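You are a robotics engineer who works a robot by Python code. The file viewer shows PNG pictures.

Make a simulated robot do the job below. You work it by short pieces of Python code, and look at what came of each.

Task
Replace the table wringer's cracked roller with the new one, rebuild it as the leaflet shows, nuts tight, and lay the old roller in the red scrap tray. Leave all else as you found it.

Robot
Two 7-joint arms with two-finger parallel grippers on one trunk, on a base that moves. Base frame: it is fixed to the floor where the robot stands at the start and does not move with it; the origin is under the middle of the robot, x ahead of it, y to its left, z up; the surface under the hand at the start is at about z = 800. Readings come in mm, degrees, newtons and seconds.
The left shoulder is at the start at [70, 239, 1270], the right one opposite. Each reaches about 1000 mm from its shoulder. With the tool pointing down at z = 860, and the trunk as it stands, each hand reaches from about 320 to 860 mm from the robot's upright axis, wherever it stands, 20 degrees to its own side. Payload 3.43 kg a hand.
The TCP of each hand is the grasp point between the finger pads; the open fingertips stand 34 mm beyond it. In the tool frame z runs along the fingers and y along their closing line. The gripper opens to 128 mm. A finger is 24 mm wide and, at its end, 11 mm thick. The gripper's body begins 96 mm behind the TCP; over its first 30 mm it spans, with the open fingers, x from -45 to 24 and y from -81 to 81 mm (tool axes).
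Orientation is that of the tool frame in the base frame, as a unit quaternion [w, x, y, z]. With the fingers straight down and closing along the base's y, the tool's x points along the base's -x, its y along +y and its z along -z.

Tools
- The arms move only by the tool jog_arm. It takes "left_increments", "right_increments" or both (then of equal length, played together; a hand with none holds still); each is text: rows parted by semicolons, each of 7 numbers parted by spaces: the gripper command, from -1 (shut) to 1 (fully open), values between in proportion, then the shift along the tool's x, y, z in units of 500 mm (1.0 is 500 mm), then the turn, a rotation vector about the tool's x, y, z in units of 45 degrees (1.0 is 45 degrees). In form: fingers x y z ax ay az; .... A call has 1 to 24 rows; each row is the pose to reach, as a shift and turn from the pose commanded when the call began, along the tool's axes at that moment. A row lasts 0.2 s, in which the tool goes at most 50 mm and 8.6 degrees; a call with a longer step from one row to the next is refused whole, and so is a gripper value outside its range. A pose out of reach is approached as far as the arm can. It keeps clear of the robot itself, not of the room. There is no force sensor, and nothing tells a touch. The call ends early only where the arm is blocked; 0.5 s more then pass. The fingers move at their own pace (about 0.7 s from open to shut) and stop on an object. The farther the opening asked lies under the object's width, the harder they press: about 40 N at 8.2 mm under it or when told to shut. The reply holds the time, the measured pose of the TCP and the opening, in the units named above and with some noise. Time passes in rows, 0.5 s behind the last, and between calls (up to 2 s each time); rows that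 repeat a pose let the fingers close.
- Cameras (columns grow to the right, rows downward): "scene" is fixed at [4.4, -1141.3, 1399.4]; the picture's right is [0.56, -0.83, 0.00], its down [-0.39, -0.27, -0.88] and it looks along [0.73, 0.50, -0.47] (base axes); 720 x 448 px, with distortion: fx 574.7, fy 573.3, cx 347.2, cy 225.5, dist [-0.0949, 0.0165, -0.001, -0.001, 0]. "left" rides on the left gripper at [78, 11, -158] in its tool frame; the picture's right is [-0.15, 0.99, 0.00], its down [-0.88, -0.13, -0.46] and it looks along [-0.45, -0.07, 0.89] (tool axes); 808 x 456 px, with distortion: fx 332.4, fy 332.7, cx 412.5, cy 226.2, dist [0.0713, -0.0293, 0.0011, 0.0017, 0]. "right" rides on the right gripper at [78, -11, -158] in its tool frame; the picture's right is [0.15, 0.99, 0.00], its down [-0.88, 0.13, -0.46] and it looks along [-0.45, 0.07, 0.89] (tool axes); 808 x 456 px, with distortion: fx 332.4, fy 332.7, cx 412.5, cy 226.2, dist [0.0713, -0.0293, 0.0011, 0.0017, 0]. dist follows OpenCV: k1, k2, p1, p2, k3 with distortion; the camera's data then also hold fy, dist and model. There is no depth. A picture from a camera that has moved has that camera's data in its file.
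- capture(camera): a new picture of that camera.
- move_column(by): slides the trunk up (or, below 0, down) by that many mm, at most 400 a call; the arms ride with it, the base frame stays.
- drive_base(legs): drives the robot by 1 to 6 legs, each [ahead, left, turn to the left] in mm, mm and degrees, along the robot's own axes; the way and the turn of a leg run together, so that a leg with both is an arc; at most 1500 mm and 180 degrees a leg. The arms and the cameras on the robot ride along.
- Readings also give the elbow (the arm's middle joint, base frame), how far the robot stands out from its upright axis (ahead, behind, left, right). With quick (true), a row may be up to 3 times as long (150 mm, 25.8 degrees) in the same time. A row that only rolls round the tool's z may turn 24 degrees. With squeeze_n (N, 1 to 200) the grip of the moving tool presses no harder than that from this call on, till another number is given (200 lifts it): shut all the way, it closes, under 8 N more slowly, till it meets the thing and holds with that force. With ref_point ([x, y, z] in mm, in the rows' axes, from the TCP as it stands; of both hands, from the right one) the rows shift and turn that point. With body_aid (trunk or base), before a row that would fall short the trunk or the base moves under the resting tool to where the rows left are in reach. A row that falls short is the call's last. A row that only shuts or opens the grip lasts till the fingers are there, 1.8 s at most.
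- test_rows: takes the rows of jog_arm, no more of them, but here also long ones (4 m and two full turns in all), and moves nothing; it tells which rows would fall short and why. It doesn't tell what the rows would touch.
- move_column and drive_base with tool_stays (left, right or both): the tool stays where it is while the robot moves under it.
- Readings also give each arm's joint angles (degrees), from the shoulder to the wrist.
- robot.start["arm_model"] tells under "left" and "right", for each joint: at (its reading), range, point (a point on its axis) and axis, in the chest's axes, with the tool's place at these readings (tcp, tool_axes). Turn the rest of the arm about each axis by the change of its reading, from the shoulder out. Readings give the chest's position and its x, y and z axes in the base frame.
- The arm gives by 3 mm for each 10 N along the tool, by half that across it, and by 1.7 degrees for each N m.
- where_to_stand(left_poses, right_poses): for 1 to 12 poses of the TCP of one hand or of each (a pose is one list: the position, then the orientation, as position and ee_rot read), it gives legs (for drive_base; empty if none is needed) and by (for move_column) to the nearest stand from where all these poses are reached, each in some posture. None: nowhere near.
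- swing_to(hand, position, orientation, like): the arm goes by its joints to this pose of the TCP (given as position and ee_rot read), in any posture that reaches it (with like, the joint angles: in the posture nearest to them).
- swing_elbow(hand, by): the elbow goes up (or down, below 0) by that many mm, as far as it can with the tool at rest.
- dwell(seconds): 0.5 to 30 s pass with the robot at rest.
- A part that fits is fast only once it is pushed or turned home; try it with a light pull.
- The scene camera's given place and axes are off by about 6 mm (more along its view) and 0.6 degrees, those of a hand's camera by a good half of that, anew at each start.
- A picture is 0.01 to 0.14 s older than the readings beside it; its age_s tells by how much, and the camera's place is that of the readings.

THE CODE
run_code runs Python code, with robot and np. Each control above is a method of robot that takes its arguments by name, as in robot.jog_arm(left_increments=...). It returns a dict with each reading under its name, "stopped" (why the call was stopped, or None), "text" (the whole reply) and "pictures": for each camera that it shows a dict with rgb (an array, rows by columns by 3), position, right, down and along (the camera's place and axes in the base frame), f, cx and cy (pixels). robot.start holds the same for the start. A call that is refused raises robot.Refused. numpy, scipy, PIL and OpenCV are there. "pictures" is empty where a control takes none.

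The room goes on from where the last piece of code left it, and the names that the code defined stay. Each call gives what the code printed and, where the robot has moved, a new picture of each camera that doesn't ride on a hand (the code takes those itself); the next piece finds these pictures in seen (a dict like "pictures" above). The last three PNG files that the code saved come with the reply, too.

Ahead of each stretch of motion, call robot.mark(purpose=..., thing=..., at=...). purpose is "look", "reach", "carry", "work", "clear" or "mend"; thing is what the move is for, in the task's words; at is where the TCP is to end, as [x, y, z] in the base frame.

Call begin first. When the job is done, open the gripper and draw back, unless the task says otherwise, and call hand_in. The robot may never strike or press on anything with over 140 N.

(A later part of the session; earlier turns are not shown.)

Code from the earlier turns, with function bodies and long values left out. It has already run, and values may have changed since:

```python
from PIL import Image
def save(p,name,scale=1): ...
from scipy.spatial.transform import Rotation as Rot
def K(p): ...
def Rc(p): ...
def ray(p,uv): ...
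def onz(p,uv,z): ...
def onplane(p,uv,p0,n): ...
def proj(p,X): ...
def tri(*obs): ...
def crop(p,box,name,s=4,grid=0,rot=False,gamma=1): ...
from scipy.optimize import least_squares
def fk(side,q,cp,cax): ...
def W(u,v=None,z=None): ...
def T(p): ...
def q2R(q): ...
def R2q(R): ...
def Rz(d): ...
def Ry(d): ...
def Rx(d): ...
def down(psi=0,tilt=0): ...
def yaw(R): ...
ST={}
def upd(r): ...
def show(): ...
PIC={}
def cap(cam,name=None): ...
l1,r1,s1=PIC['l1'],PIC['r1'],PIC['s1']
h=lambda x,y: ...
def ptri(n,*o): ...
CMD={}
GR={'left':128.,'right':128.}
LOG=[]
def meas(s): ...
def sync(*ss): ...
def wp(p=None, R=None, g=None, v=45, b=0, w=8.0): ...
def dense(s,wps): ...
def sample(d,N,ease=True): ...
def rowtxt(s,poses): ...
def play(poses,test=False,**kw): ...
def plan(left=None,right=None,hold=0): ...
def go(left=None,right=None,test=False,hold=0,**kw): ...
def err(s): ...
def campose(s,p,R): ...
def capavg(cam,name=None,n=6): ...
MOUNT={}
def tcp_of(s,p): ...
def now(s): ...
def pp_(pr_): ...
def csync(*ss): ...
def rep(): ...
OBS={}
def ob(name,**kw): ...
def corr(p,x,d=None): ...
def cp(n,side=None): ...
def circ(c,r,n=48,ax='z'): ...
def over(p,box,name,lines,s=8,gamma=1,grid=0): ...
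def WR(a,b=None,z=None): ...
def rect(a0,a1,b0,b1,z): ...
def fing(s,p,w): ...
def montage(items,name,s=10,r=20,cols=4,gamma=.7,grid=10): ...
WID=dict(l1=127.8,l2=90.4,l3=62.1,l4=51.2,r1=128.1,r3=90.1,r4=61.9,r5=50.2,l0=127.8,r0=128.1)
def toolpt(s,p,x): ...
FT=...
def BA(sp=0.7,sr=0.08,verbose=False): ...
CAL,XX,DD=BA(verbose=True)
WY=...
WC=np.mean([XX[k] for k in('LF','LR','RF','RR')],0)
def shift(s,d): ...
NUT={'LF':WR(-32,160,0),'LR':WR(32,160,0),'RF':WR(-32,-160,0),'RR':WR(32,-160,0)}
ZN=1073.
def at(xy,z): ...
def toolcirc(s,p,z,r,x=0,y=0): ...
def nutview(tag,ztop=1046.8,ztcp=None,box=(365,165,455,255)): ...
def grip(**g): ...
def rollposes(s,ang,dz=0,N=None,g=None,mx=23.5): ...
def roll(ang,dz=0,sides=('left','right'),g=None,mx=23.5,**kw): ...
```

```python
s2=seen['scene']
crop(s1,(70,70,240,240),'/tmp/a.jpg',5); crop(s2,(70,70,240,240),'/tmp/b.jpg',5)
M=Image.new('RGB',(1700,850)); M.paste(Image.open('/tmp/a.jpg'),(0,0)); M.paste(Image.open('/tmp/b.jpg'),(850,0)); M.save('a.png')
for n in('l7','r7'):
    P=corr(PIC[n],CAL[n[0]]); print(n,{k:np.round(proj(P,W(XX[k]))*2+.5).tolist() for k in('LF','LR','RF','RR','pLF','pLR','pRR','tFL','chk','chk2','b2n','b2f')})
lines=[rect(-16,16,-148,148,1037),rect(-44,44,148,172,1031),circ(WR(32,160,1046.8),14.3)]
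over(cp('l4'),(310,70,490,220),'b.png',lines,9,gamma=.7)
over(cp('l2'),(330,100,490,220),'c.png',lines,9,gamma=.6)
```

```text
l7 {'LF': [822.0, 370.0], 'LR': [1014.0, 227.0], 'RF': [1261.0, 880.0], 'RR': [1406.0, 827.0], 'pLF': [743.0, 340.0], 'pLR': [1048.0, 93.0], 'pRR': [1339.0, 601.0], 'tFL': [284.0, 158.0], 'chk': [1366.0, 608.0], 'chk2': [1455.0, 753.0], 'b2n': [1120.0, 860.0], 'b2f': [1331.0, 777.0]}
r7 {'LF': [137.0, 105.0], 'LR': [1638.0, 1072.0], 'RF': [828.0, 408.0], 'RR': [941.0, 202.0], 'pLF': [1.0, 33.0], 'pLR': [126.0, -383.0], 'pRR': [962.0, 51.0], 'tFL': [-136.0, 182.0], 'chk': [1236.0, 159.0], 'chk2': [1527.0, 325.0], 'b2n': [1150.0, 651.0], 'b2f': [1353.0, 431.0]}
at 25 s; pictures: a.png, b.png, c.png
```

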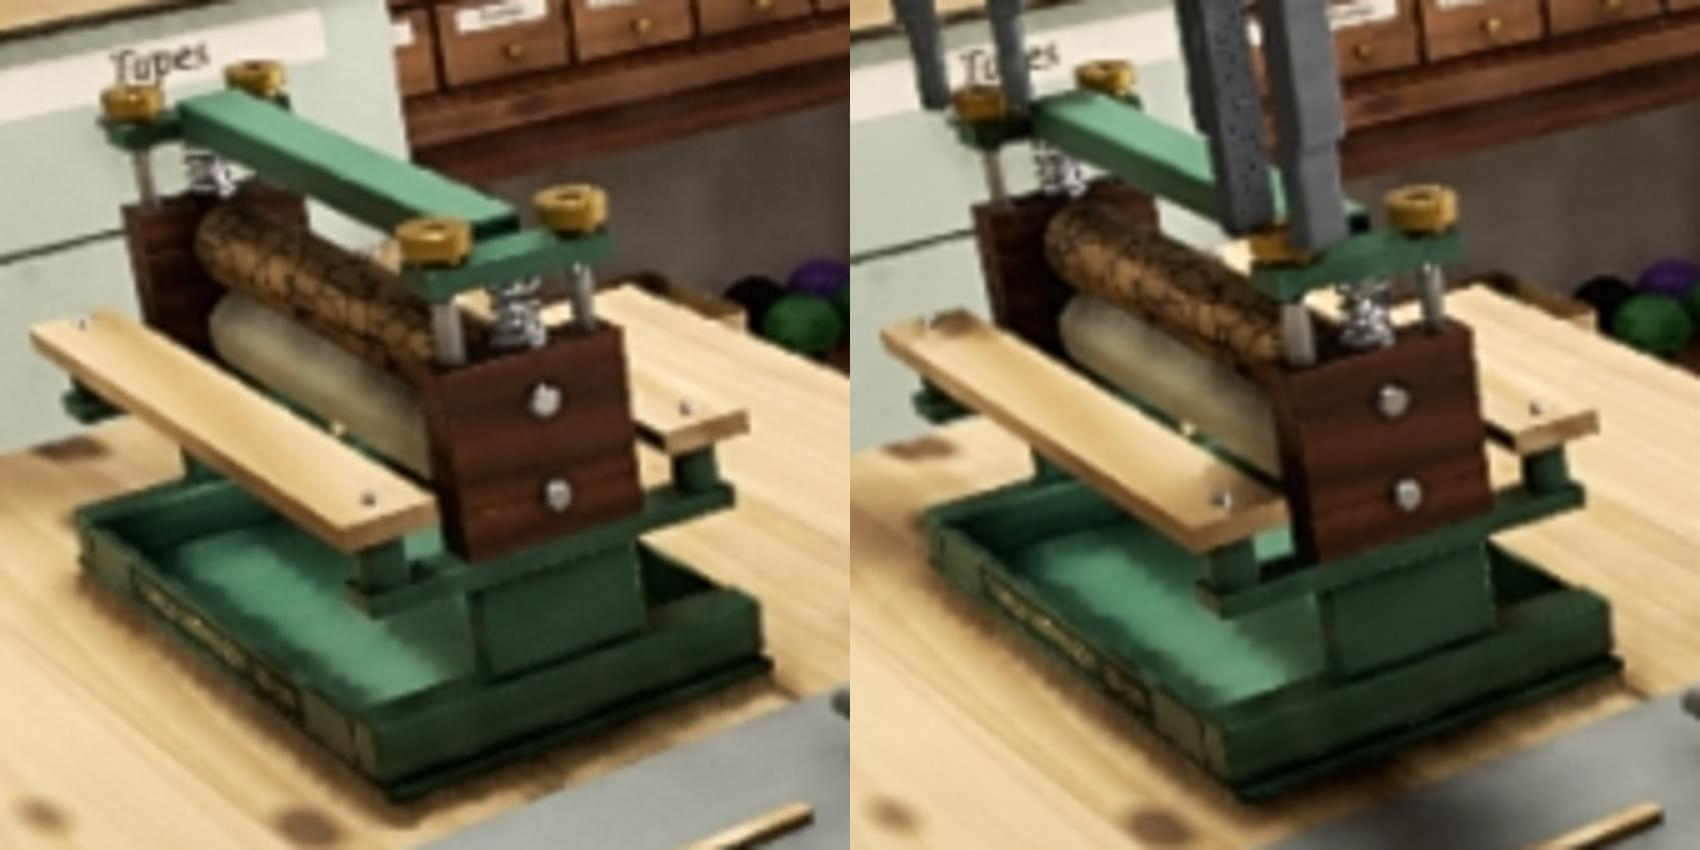

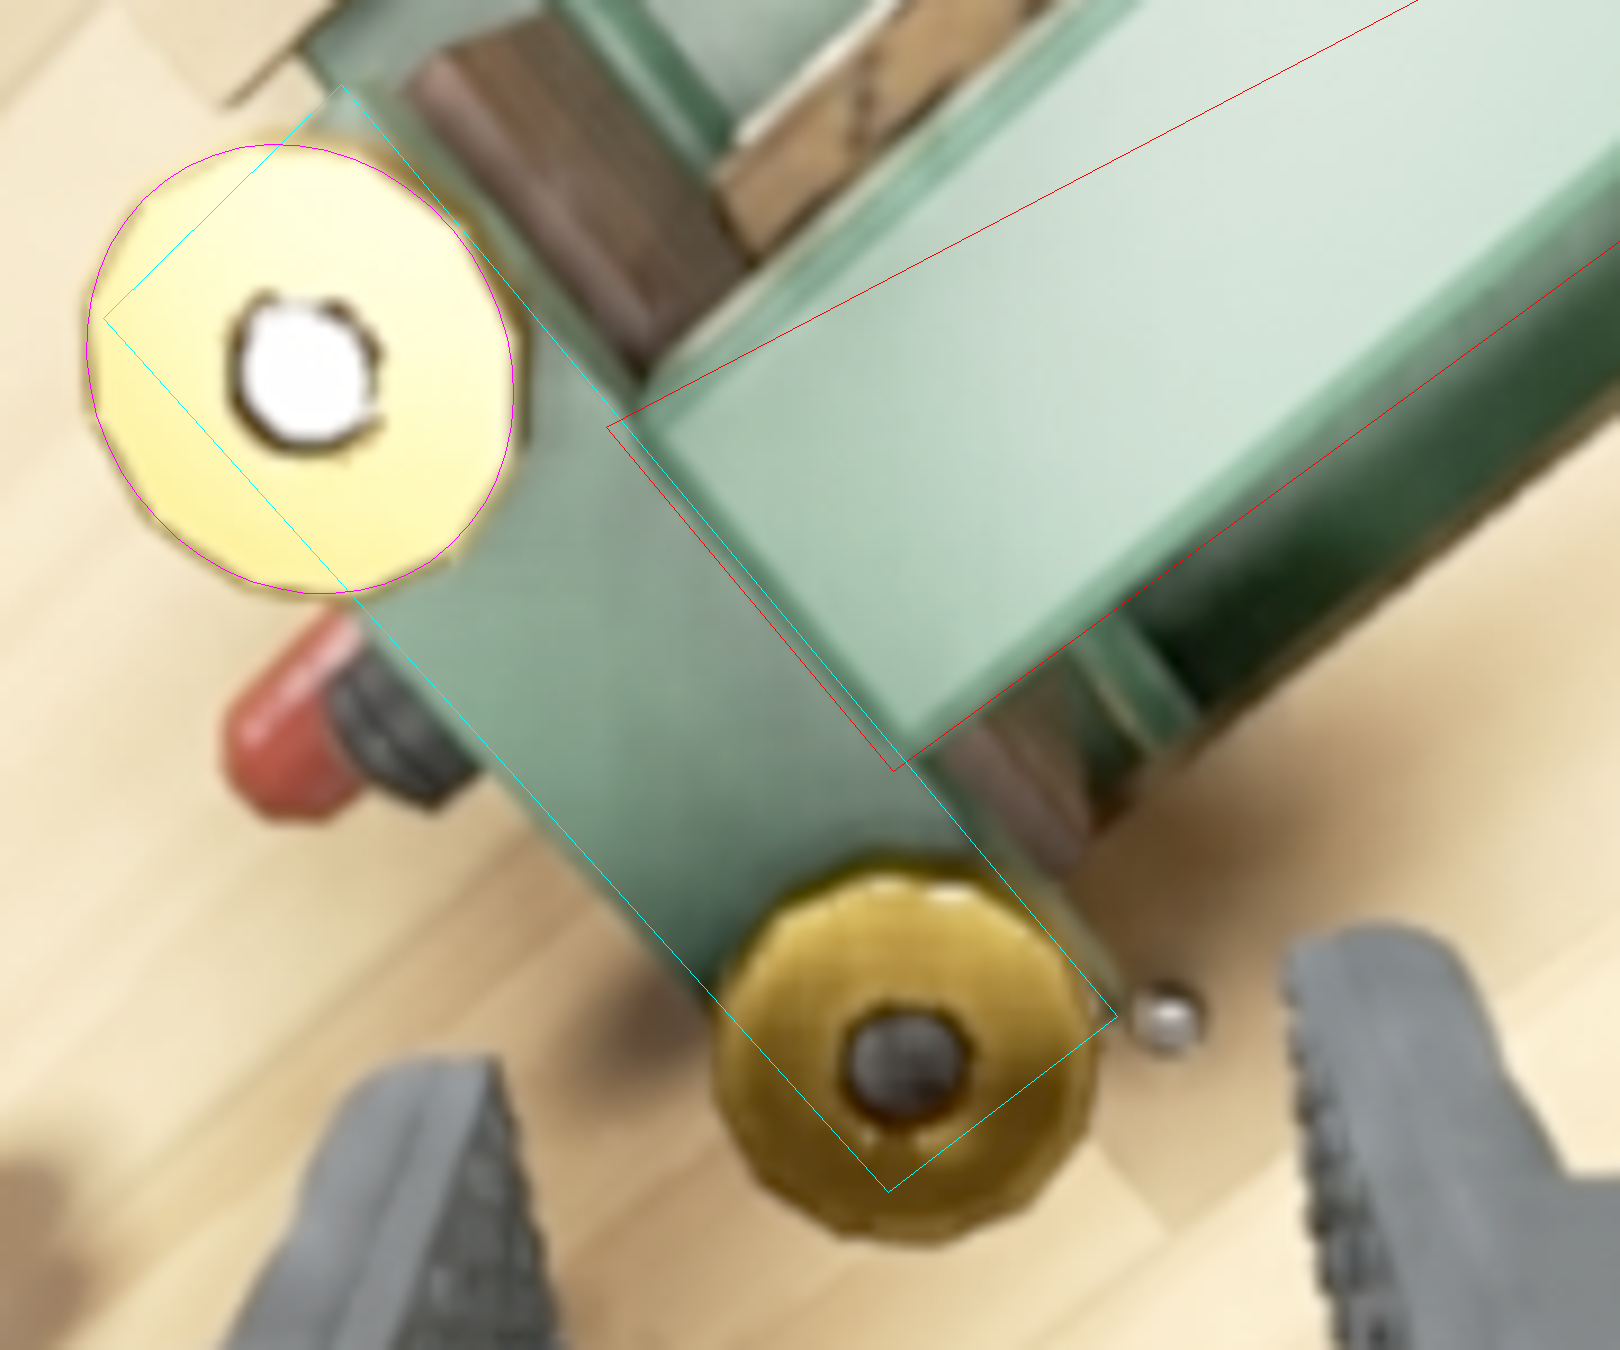

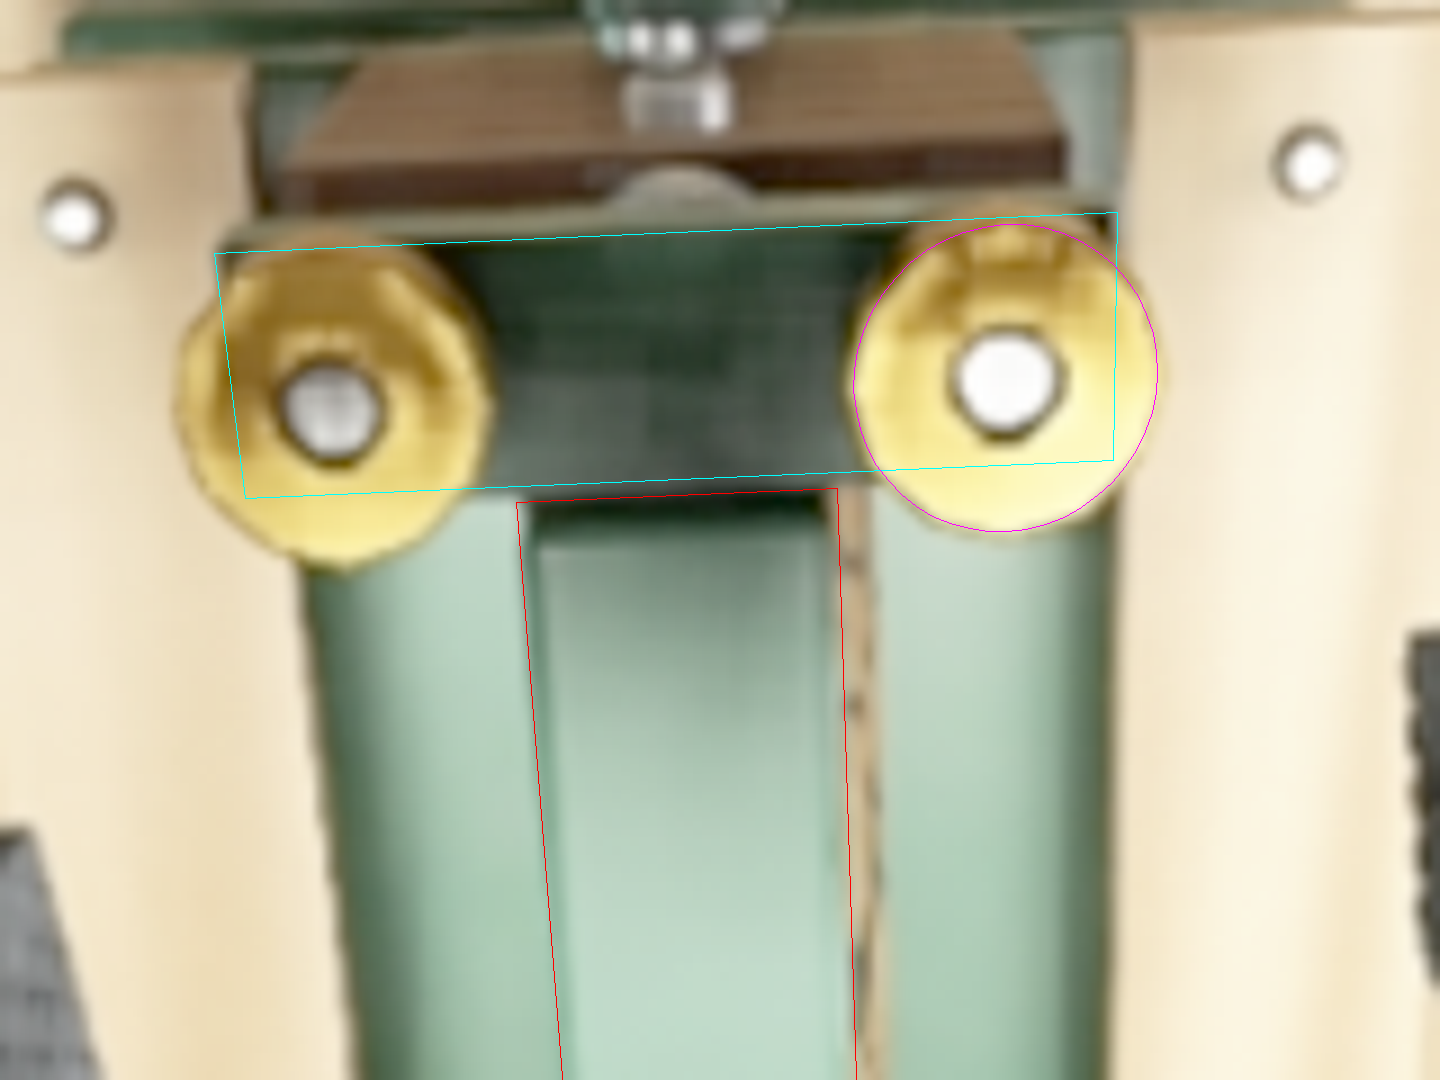

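```python
def ctri(n,**o):
    X,e=tri(*[(cp(k),v) for k,v in o.items()]); X=T(X); print(n,X,'wr',(X-np.array([WC[0],WC[1],0]))@Rz(WY),e); return X
ctri('LFc',l4=(410.1,151.5),l2=(389.5,160.4))
ctri('LRc',l4=(383.7,117.3),l2=(420.6,159.2))
its=[]
for n in('l1','l3','l7','r1'):
    its.append((PIC[n],proj(cp(n),W(WR(-15,146,1039)))))
for n in('l1','r3','r4','r7'):
    its.append((PIC[n],proj(cp(n),W(WR(-15,-146,1039)))))
montage(its,'a.png',s=8,r=28,gamma=.6)
for p,uv in its: print(uv)
```

```text
LFc [ 758.1  275.7 1042.3] wr [ -13.6  144.8 1042.3] [0. 0.]
LRc [ 785.3  274.8 1040.8] wr [  13.7  144.2 1040.8] [0.4 0.4]
[433.1  24.9]
[427.8 164.1]
[446.9 180.8]
[774.8 269.6]
[120.5  72.5]
[392.6 131.9]
[392.4 158.1]
[405.9 164.7]
at 25 s; pictures: a.png
```

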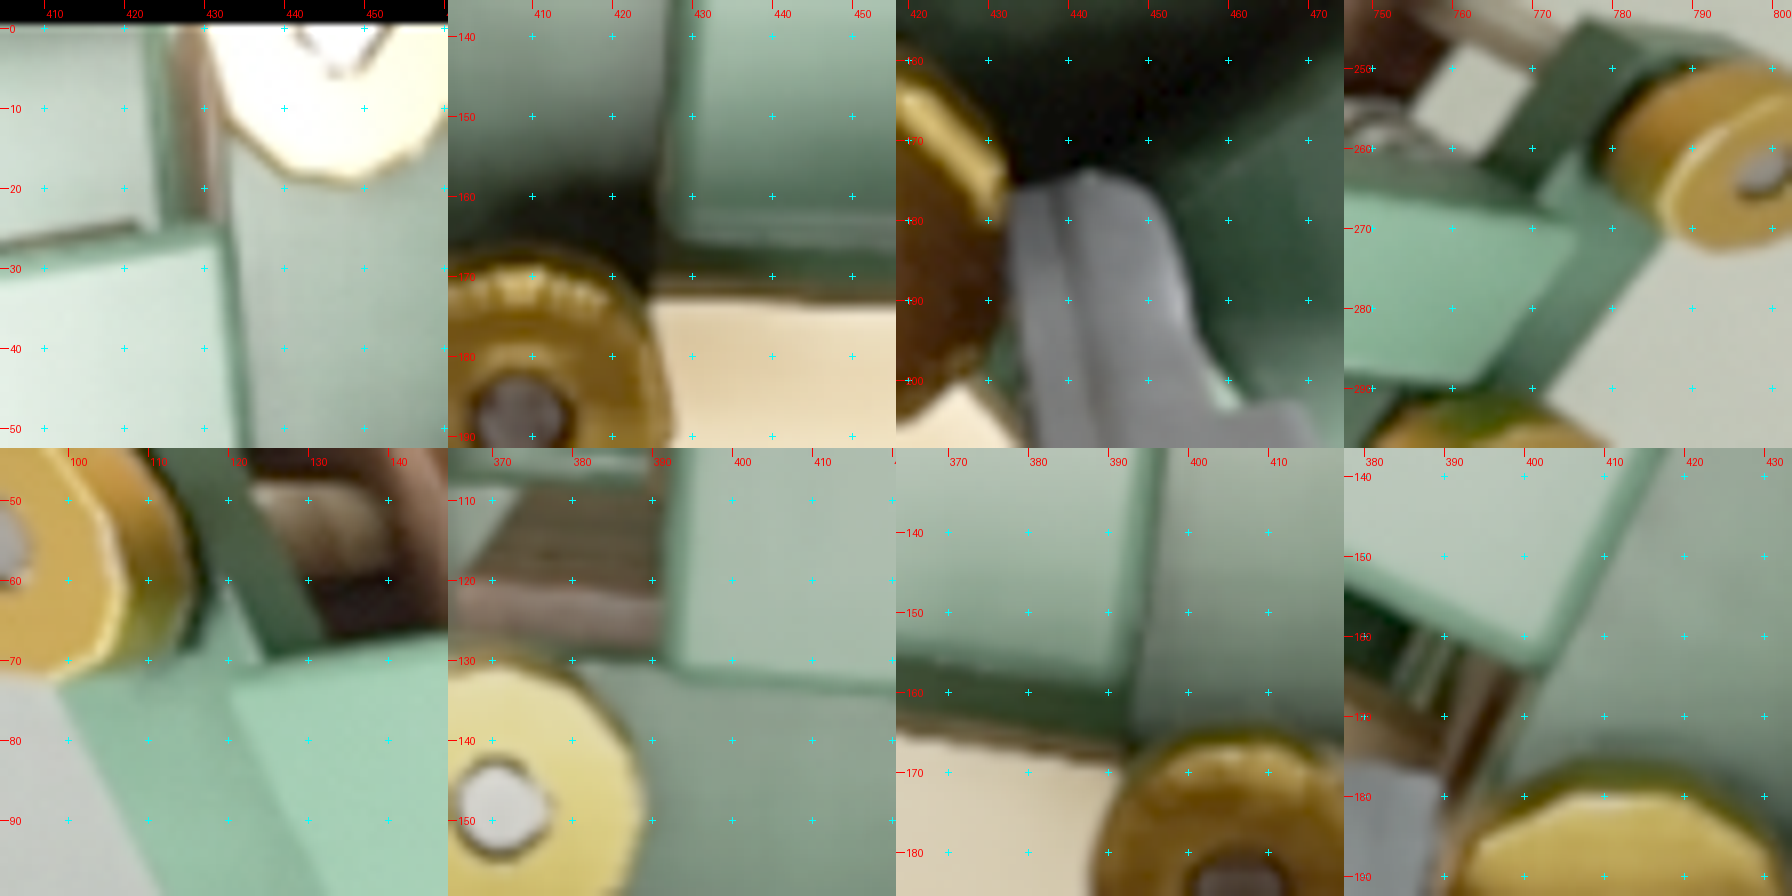

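```python
robot.mark(purpose='mend',thing='nuts',at=W(at(NUT['LF'],1076.5)).tolist())
R_=CMD['left'][1]
play({'left':[(W(at(NUT['LF']+np.array([-2,-3,0]),1078.5)),R_,33.),(W(at(NUT['LF'],1078.5)),R_,38.),(W(at(NUT['LF'],1076.8)),R_,38.)]})
rep(); nutview('8',ztop=1047.5,ztcp=1076)
```

```text
left cmd [739.8, 291.1, 1076.8] yaw -120.00 zdir [0.0, 0.0] | cam [739.8, 291.8, 1077.4] yaw -120.03 zdir [-0.03, -0.05] | read [ 742.1  292.9 1076.1] w 37.6 q [72.2, 51.9, -77.6, 109.6, 78.8, -91.8, -63.5]
right cmd [736.2, -28.9, 1073.8] yaw -162.00 zdir [0.0, 0.0] | cam [737.5, -27.3, 1076.0] yaw -162.09 zdir [0.07, 0.51] | read [ 737.1  -28.1 1076.5] w 28.3 q [77.3, 20.0, -85.1, 101.7, -101.7, 92.4, 62.5]
t 25.7
at 26 s; pictures: scene, nut.png
```

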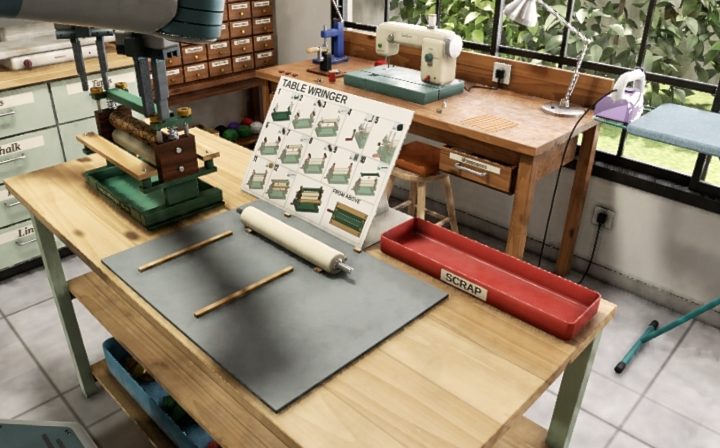

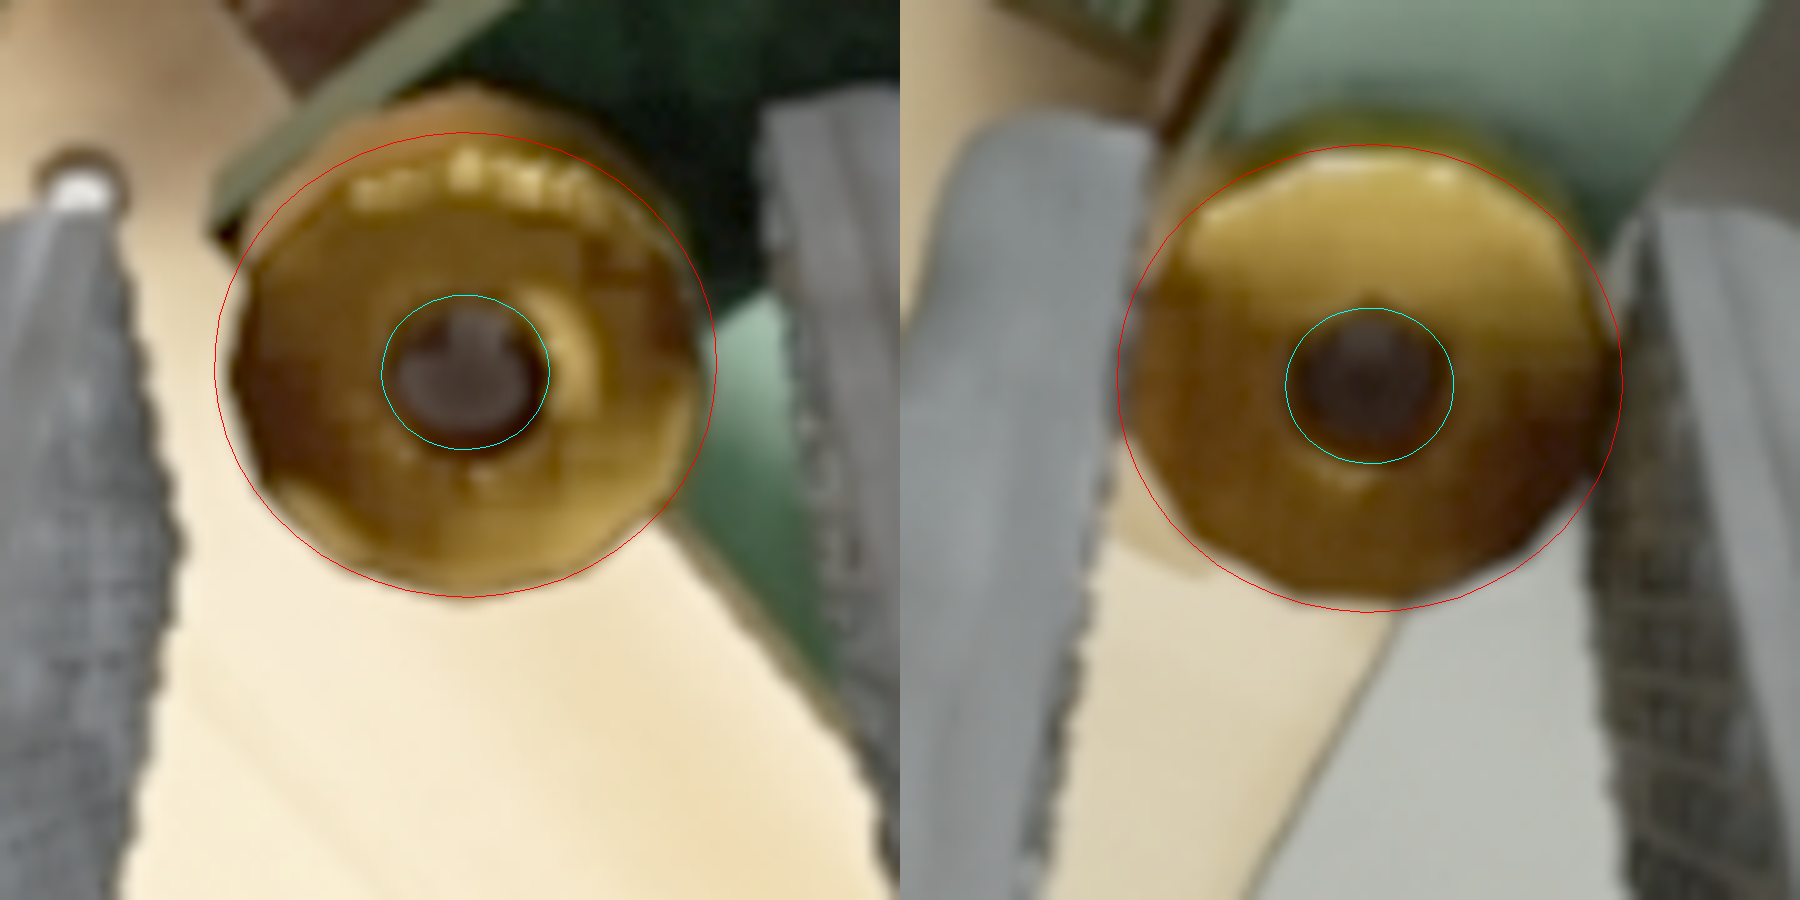

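```python
robot.mark(purpose='work',thing='nuts',at=W(at(NUT['LF'],1078.5)).tolist())
shift('right',(0,0,1.2))
grip(left=0); 
print(ST['left_grip_width'],ST['clock'])
roll({'left':228,'right':228},dz={'left':1.5,'right':2})
rep(); print([l for l in LOG[-1].split('\n') if 'allow' in l])
nutview('9',ztop=1047.5,ztcp=1076)
save(PIC['l9'],'l.png',2); save(PIC['r9'],'r.png',2)
```

```text
27.2 26.2
left cmd [739.8, 291.1, 1078.3] yaw 108.00 zdir [0.0, 0.0] | cam [738.8, 290.4, 1079.5] yaw 107.96 zdir [0.11, -0.24] | read [ 741.   290.2 1077.3] w 27.2 q [61.1, 49.3, -62.2, 109.6, 74.0, -100.4, 162.4]
right cmd [736.2, -28.9, 1077.0] yaw 66.00 zdir [0.0, 0.0] | cam [737.6, -29.3, 1076.1] yaw 65.86 zdir [-0.07, 0.21] | read [ 736.4  -28.4 1076.3] w 28.4 q [85.8, 19.8, -96.7, 101.6, -95.7, 82.5, -163.8]
t 29.0
["left joints allow a turn about the tool's z of: [330.0, -10.0]", "right joints allow a turn about the tool's z of: [340.0, 0.0]"]
at 29 s; pictures: scene, nut.png, l.png, r.png
```

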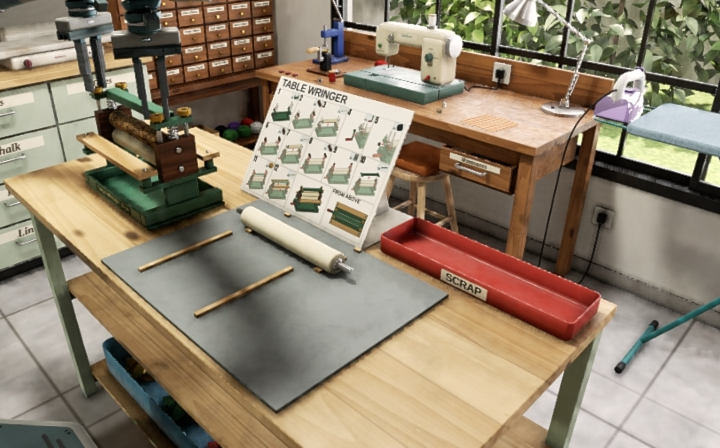

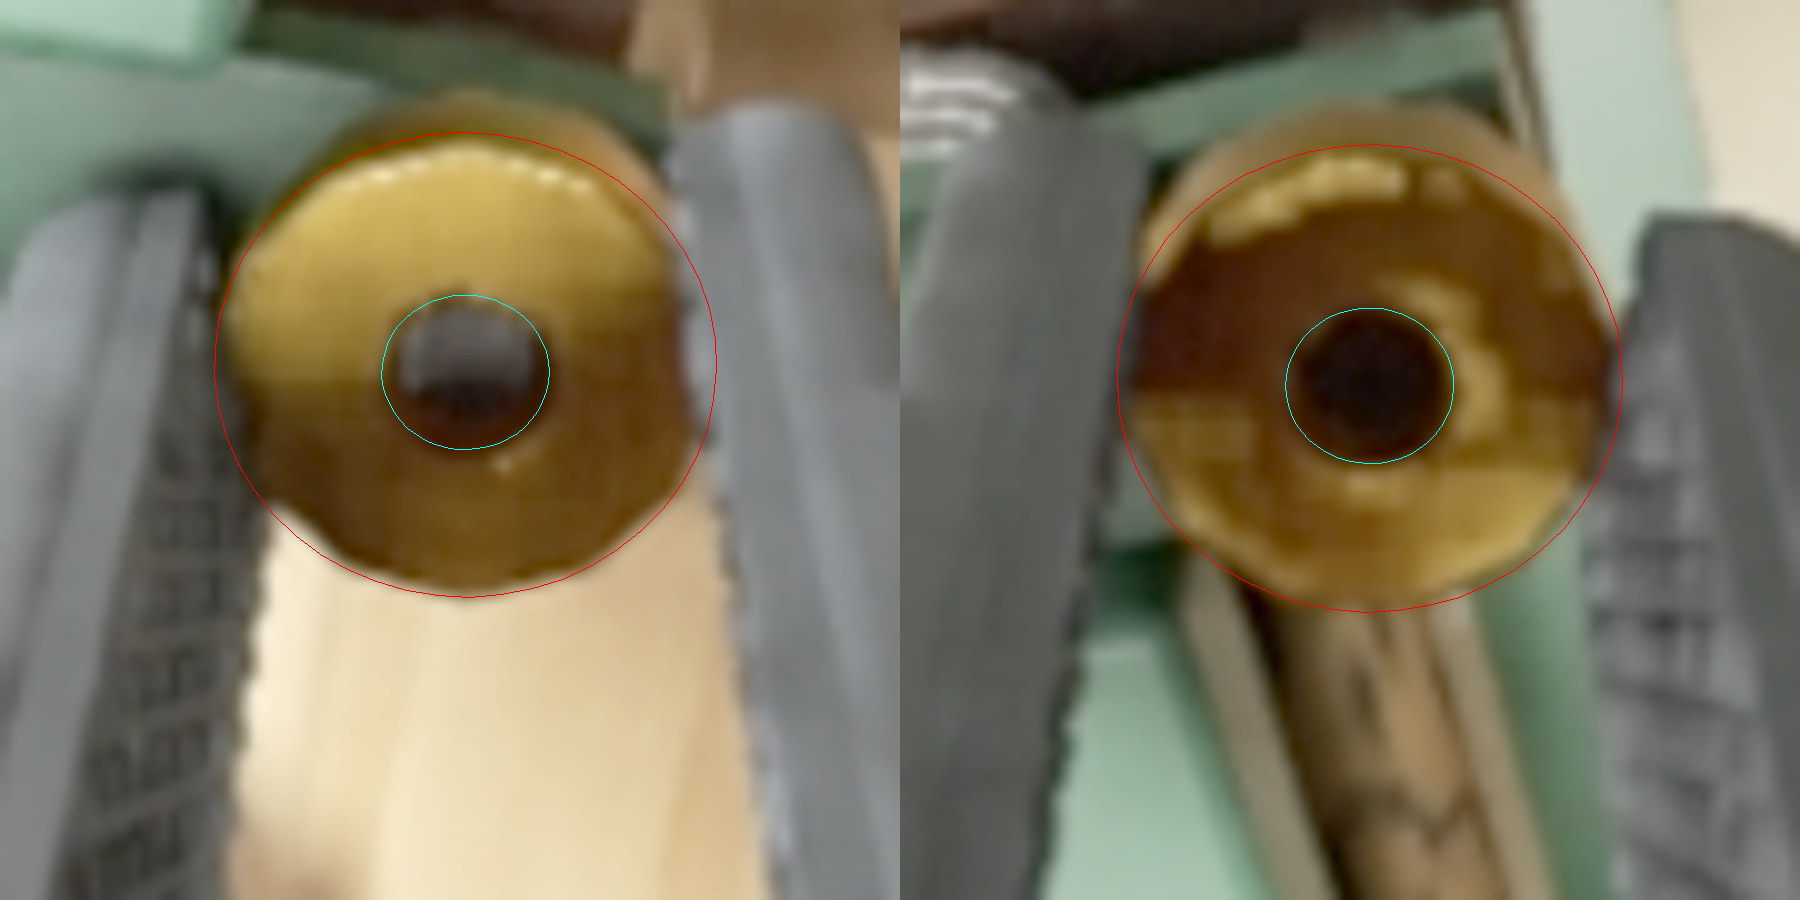

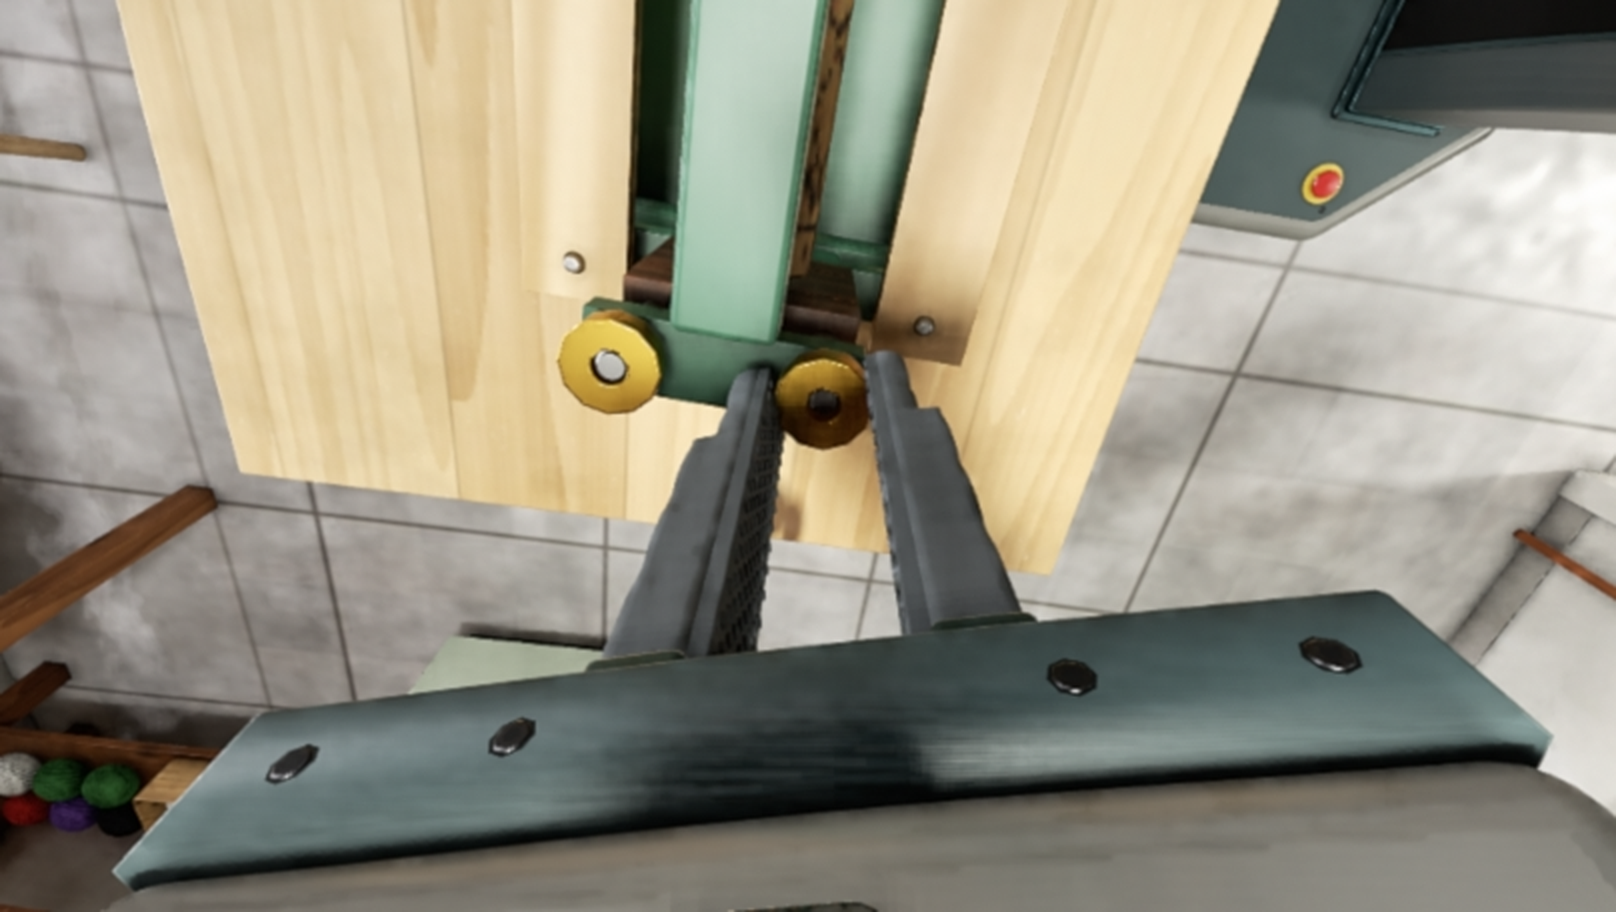

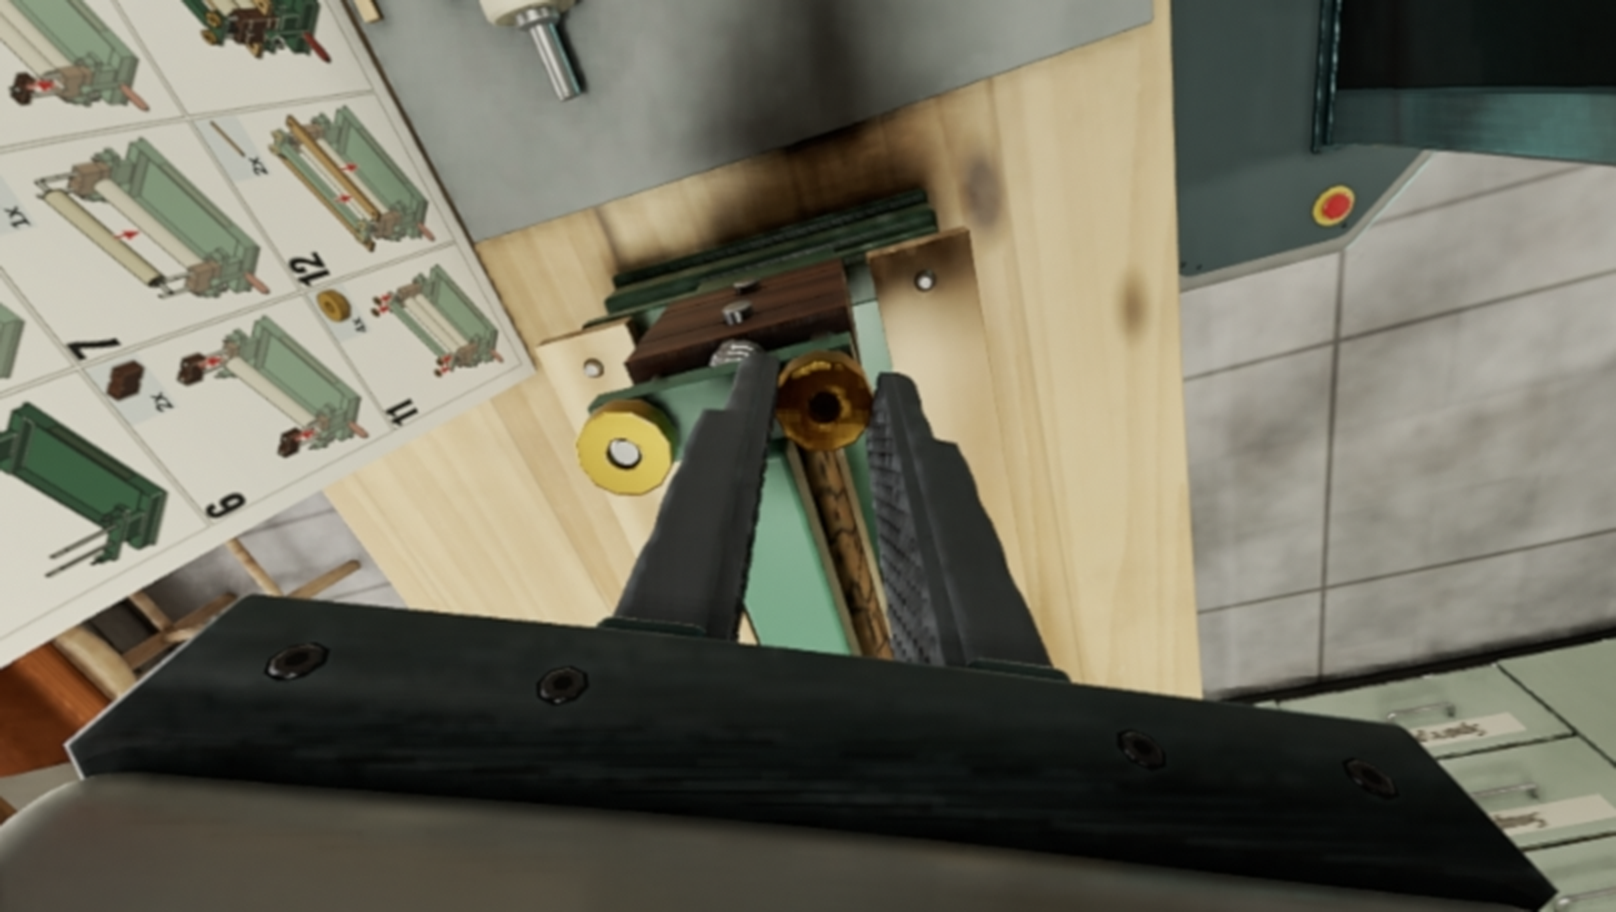

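```python
from scipy.ndimage import map_coordinates, gaussian_filter
from scipy.optimize import minimize
FEAT={k:(XX[k].copy(),3.7) for k in('pRF','pLF','pLR','pRR')}
for k in NUT: FEAT[k]=(at(NUT[k],1046.8),4.5)
def ringfind(P,c,r,search=5,sign=1,dr=1.3):
    g=np.log(P['rgb'].astype(float).mean(2)+20)
    def pts(rr): return proj(P,W(circ(c,rr,32)[:-1]))
    a,b,o=pts(r),pts(max(r-dr-.5,.5)),pts(r+dr); c0=proj(P,W(c))
    if not(12<c0[0]<796 and 12<c0[1]<444): return None,0
    S=lambda q,d: map_coordinates(g,[q[:,1]+d[1],q[:,0]+d[0]],order=1,mode='nearest')
    def sc(d): return sign*np.mean(np.tanh((S(a,d)-.5*(S(b,d)+S(o,d)))*2))
    ds=[(x,y) for x in np.arange(-search,search+.1,.5) for y in np.arange(-search,search+.1,.5)]
    d=min(ds,key=sc); r_=minimize(sc,d,method='Nelder-Mead',options=dict(xatol=.02,initial_simplex=np.array(d)+np.array([[0,0],[.4,0],[0,.4]])))
    return c0+r_.x,-r_.fun
def loc(s,p,keys,verbose=True,extra=(),minsc=.25):
    P=corr(p,CAL[s[0]]); o=[]
    for k in keys:
        uv,sc=ringfind(P,*FEAT[k])
        if uv is not None and sc>minsc: o.append((k,FEAT[k][0],uv,sc))
    o+=[('x',np.array(X,float),np.array(uv,float),1) for X,uv in extra]
    def f(d):
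        Q=corr(p,CAL[s[0]],d); return np.concatenate([(proj(Q,W(X))-uv)/.25 for k,X,uv,sc in o]+[d[:3]/1.5,d[3:]/.08])
    r=least_squares(f,np.zeros(6),loss='soft_l1',f_scale=2); d=r.x
    t,R=tcp_of(s,p); dR=Rot.from_rotvec(np.radians(d[3:])).as_matrix(); t=p['position']+d[:3]+dR@(t-p['position']); R=dR@R
    if verbose: print(s,'loc',pp_((t,R)),'d',T(d[:3]),[(k,round(sc,2),np.round(r.fun[2*i:2*i+2]*.25,1).tolist()) for i,(k,X,uv,sc) in enumerate(o)])
    return (t,R),corr(p,CAL[s[0]],d)
KL=['LR','pLF','pLR']; KR=['RR','pRF','pRR']
for n in('l2','l3','l4','l6','l7','l8','l9'): print(n,end=' '); loc('left',PIC[n],KL)
for n in('r3','r4','r5','r6','r7','r8','r9'): print(n,end=' '); loc('right',PIC[n],KR)
```

```text
l2 left loc [778.3, 279.7, 1175.8] yaw -84.82 zdir [-0.16, 0.1] d [-0.1  0.6 -1.4] [('LR', np.float64(0.59), [-0.1, 0.2]), ('pLF', np.float64(0.62), [0.2, -0.2]), ('pLR', np.float64(0.56), [0.0, -0.1])]
l3 left loc [751.4, 289.1, 1122.4] yaw -170.07 zdir [0.23, -0.0] d [-1.   0.1 -7.9] [('LR', np.float64(0.54), [-0.3, 0.6]), ('pLF', np.float64(0.28), [2.0, -1.2]), ('pLR', np.float64(0.7), [-0.1, -0.2])]
l4 left loc [741.4, 289.1, 1105.5] yaw 148.19 zdir [0.08, -0.17] d [1.5 0.5 1. ] [('LR', np.float64(0.74), [-0.1, 0.1]), ('pLF', np.float64(0.44), [0.1, -0.1]), ('pLR', np.float64(0.72), [0.1, -0.1])]
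l6 left loc [740.7, 291.3, 1074.6] yaw 140.01 zdir [-0.08, -0.12] d [ 1.7 -1.   0.8] [('LR', np.float64(0.86), [-0.1, 0.1]), ('pLR', np.float64(0.7), [0.1, -0.1])]
l7 left loc [735.0, 283.1, 1076.9] yaw -120.89 zdir [-0.52, -1.33] d [ 1.  -0.8  0.6] [('LR', np.float64(0.76), [0.0, 0.2]), ('pLF', np.float64(0.71), [-0.2, -0.4]), ('pLR', np.float64(0.64), [0.1, 0.0])]
l8 left loc [740.6, 292.1, 1077.8] yaw -120.06 zdir [0.03, -0.02] d [0.6 0.2 0.5] [('LR', np.float64(0.82), [-0.0, 0.1]), ('pLF', np.float64(0.66), [-0.1, -0.2]), ('pLR', np.float64(0.66), [0.1, -0.0])]
l9 left loc [740.2, 290.7, 1077.9] yaw 107.97 zdir [0.15, -0.27] d [ 1.4  0.4 -1.5] [('LR', np.float64(0.7), [0.0, 0.1]), ('pLF', np.float64(0.44), [-0.1, -0.1]), ('pLR', np.float64(0.57), [0.0, -0.1])]
r3 right loc [770.9, -35.5, 1171.5] yaw -94.82 zdir [0.05, 0.3] d [0.5 0.1 0.7] [('RR', np.float64(0.53), [-0.0, 0.3]), ('pRF', np.float64(0.48), [0.0, -0.2]), ('pRR', np.float64(0.43), [0.0, -0.2])]
r4 right loc [746.2, -31.2, 1132.0] yaw 179.91 zdir [0.42, 0.01] d [-1.1 -1.2 -1.6] [('RR', np.float64(0.51), [0.2, -0.1]), ('pRR', np.float64(0.67), [-0.3, 0.2])]
r5 right loc [735.8, -30.0, 1104.7] yaw 110.07 zdir [0.09, -0.13] d [-0.3 -0.1  0.4] [('RR', np.float64(0.62), [-0.2, -0.1]), ('pRF', np.float64(0.53), [0.1, 0.0]), ('pRR', np.float64(0.53), [0.2, 0.1])]
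r6 right loc [736.9, -28.9, 1076.3] yaw 98.06 zdir [0.3, -0.07] d [-2.1 -0.2  0.4] [('RR', np.float64(0.72), [-0.2, -0.0]), ('pRF', np.float64(0.66), [0.1, -0.1]), ('pRR', np.float64(0.56), [0.3, 0.2])]
r7 right loc [736.2, -29.3, 1075.8] yaw -162.36 zdir [0.68, 0.68] d [ 0.6 -1.8  0.1] [('RR', np.float64(0.91), [0.2, 0.0]), ('pRR', np.float64(0.71), [-0.3, -0.0])]
r8 right loc [736.6, -28.9, 1076.7] yaw -162.07 zdir [0.04, 0.55] d [-0.9 -1.7  0.7] [('RR', np.float64(0.89), [0.2, 0.1]), ('pRR', np.float64(0.69), [-0.2, -0.1])]
r9 right loc [736.2, -29.0, 1077.7] yaw 65.90 zdir [-0.16, 0.23] d [-1.1  0.1  1.6] [('RR', np.float64(0.66), [-0.2, 0.0]), ('pRF', np.float64(0.73), [0.1, -0.1]), ('pRR', np.float64(0.5), [0.3, 0.0])]
at 29 s; pictures: none, as the robot has not moved
```

```python
shift('left',(.6,.4,1.2)); shift('right',(0,0,1.2))
KEYS={'left':KL,'right':KR}; CUR={'left':'LF','right':'RF'}
def seq_roll(p0,R0,p1,ang,g,N=None,mx=23.5):
    if N is None: N=int(np.ceil(abs(ang)/mx+.5))
    w=np.ones(N); w[0]=.5; f=np.cumsum(w)/w.sum()
    return [(p0+(p1-p0)*x,R0@Rz(-ang*x),g) for x in f]
def rewind(ang,z,sides=('left','right'),gopen=37.,**kw):
    P={}
    for s in sides:
        p,R=CMD[s]; a=ang[s] if isinstance(ang,dict) else ang; zz=z[s] if isinstance(z,dict) else z
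        N=int(np.ceil((max(abs(x) for x in ang.values()) if isinstance(ang,dict) else abs(ang))/23.5+.5))
        q=seq_roll(p,R,W(at(NUT[CUR[s]],zz)),a,gopen,N); P[s]=[(p,R,gopen)]+q+[q[-1],(q[-1][0],q[-1][1],0.)]
    return play(P,**kw)
def look(tag,sides=('left','right'),n=3):
    out={}
    for s in sides:
        p=capavg(s,s[0]+tag,n); out[s]=loc(s,p,KEYS[s],False)
        print(s,'cmd',T(CMD[s][0]),'loc',pp_(out[s][0]),'read',T(meas(s)[0]),'w',ST[s+'_grip_width'],'q7',ST[s+'_joint angles'][6],'t',ST['clock'])
    return out
rewind(-328,1076.); look('10')
roll(328,dz=4.5); look('11'); nutview('11',ztop=1048.5,ztcp=1076)
```

```text
left cmd [ 739.8  291.1 1076. ] loc [741.1, 290.3, 1075.8] yaw 139.98 zdir [0.06, -0.23] read [ 742.3  290.6 1074.3] w 27.9 q7 -162.9 t 33.6
right cmd [ 736.2  -28.9 1076. ] loc [736.9, -31.8, 1073.0] yaw 97.93 zdir [-0.01, -0.01] read [ 736.2  -32.6 1072.5] w 26.8 q7 160.8 t 33.6
left cmd [ 739.8  291.1 1080.5] loc [737.5, 297.7, 1079.0] yaw 108.13 zdir [0.15, 1.38] read [ 737.4  298.2 1078.1] w 26.7 q7 162.8 t 37.2
right cmd [ 736.2  -28.9 1080.5] loc [733.2, -35.7, 1078.3] yaw 65.44 zdir [-0.83, -1.28] read [ 733.3  -36.8 1077.2] w 26.7 q7 -163.7 t 37.2
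at 37 s; pictures: scene, nut.png
```

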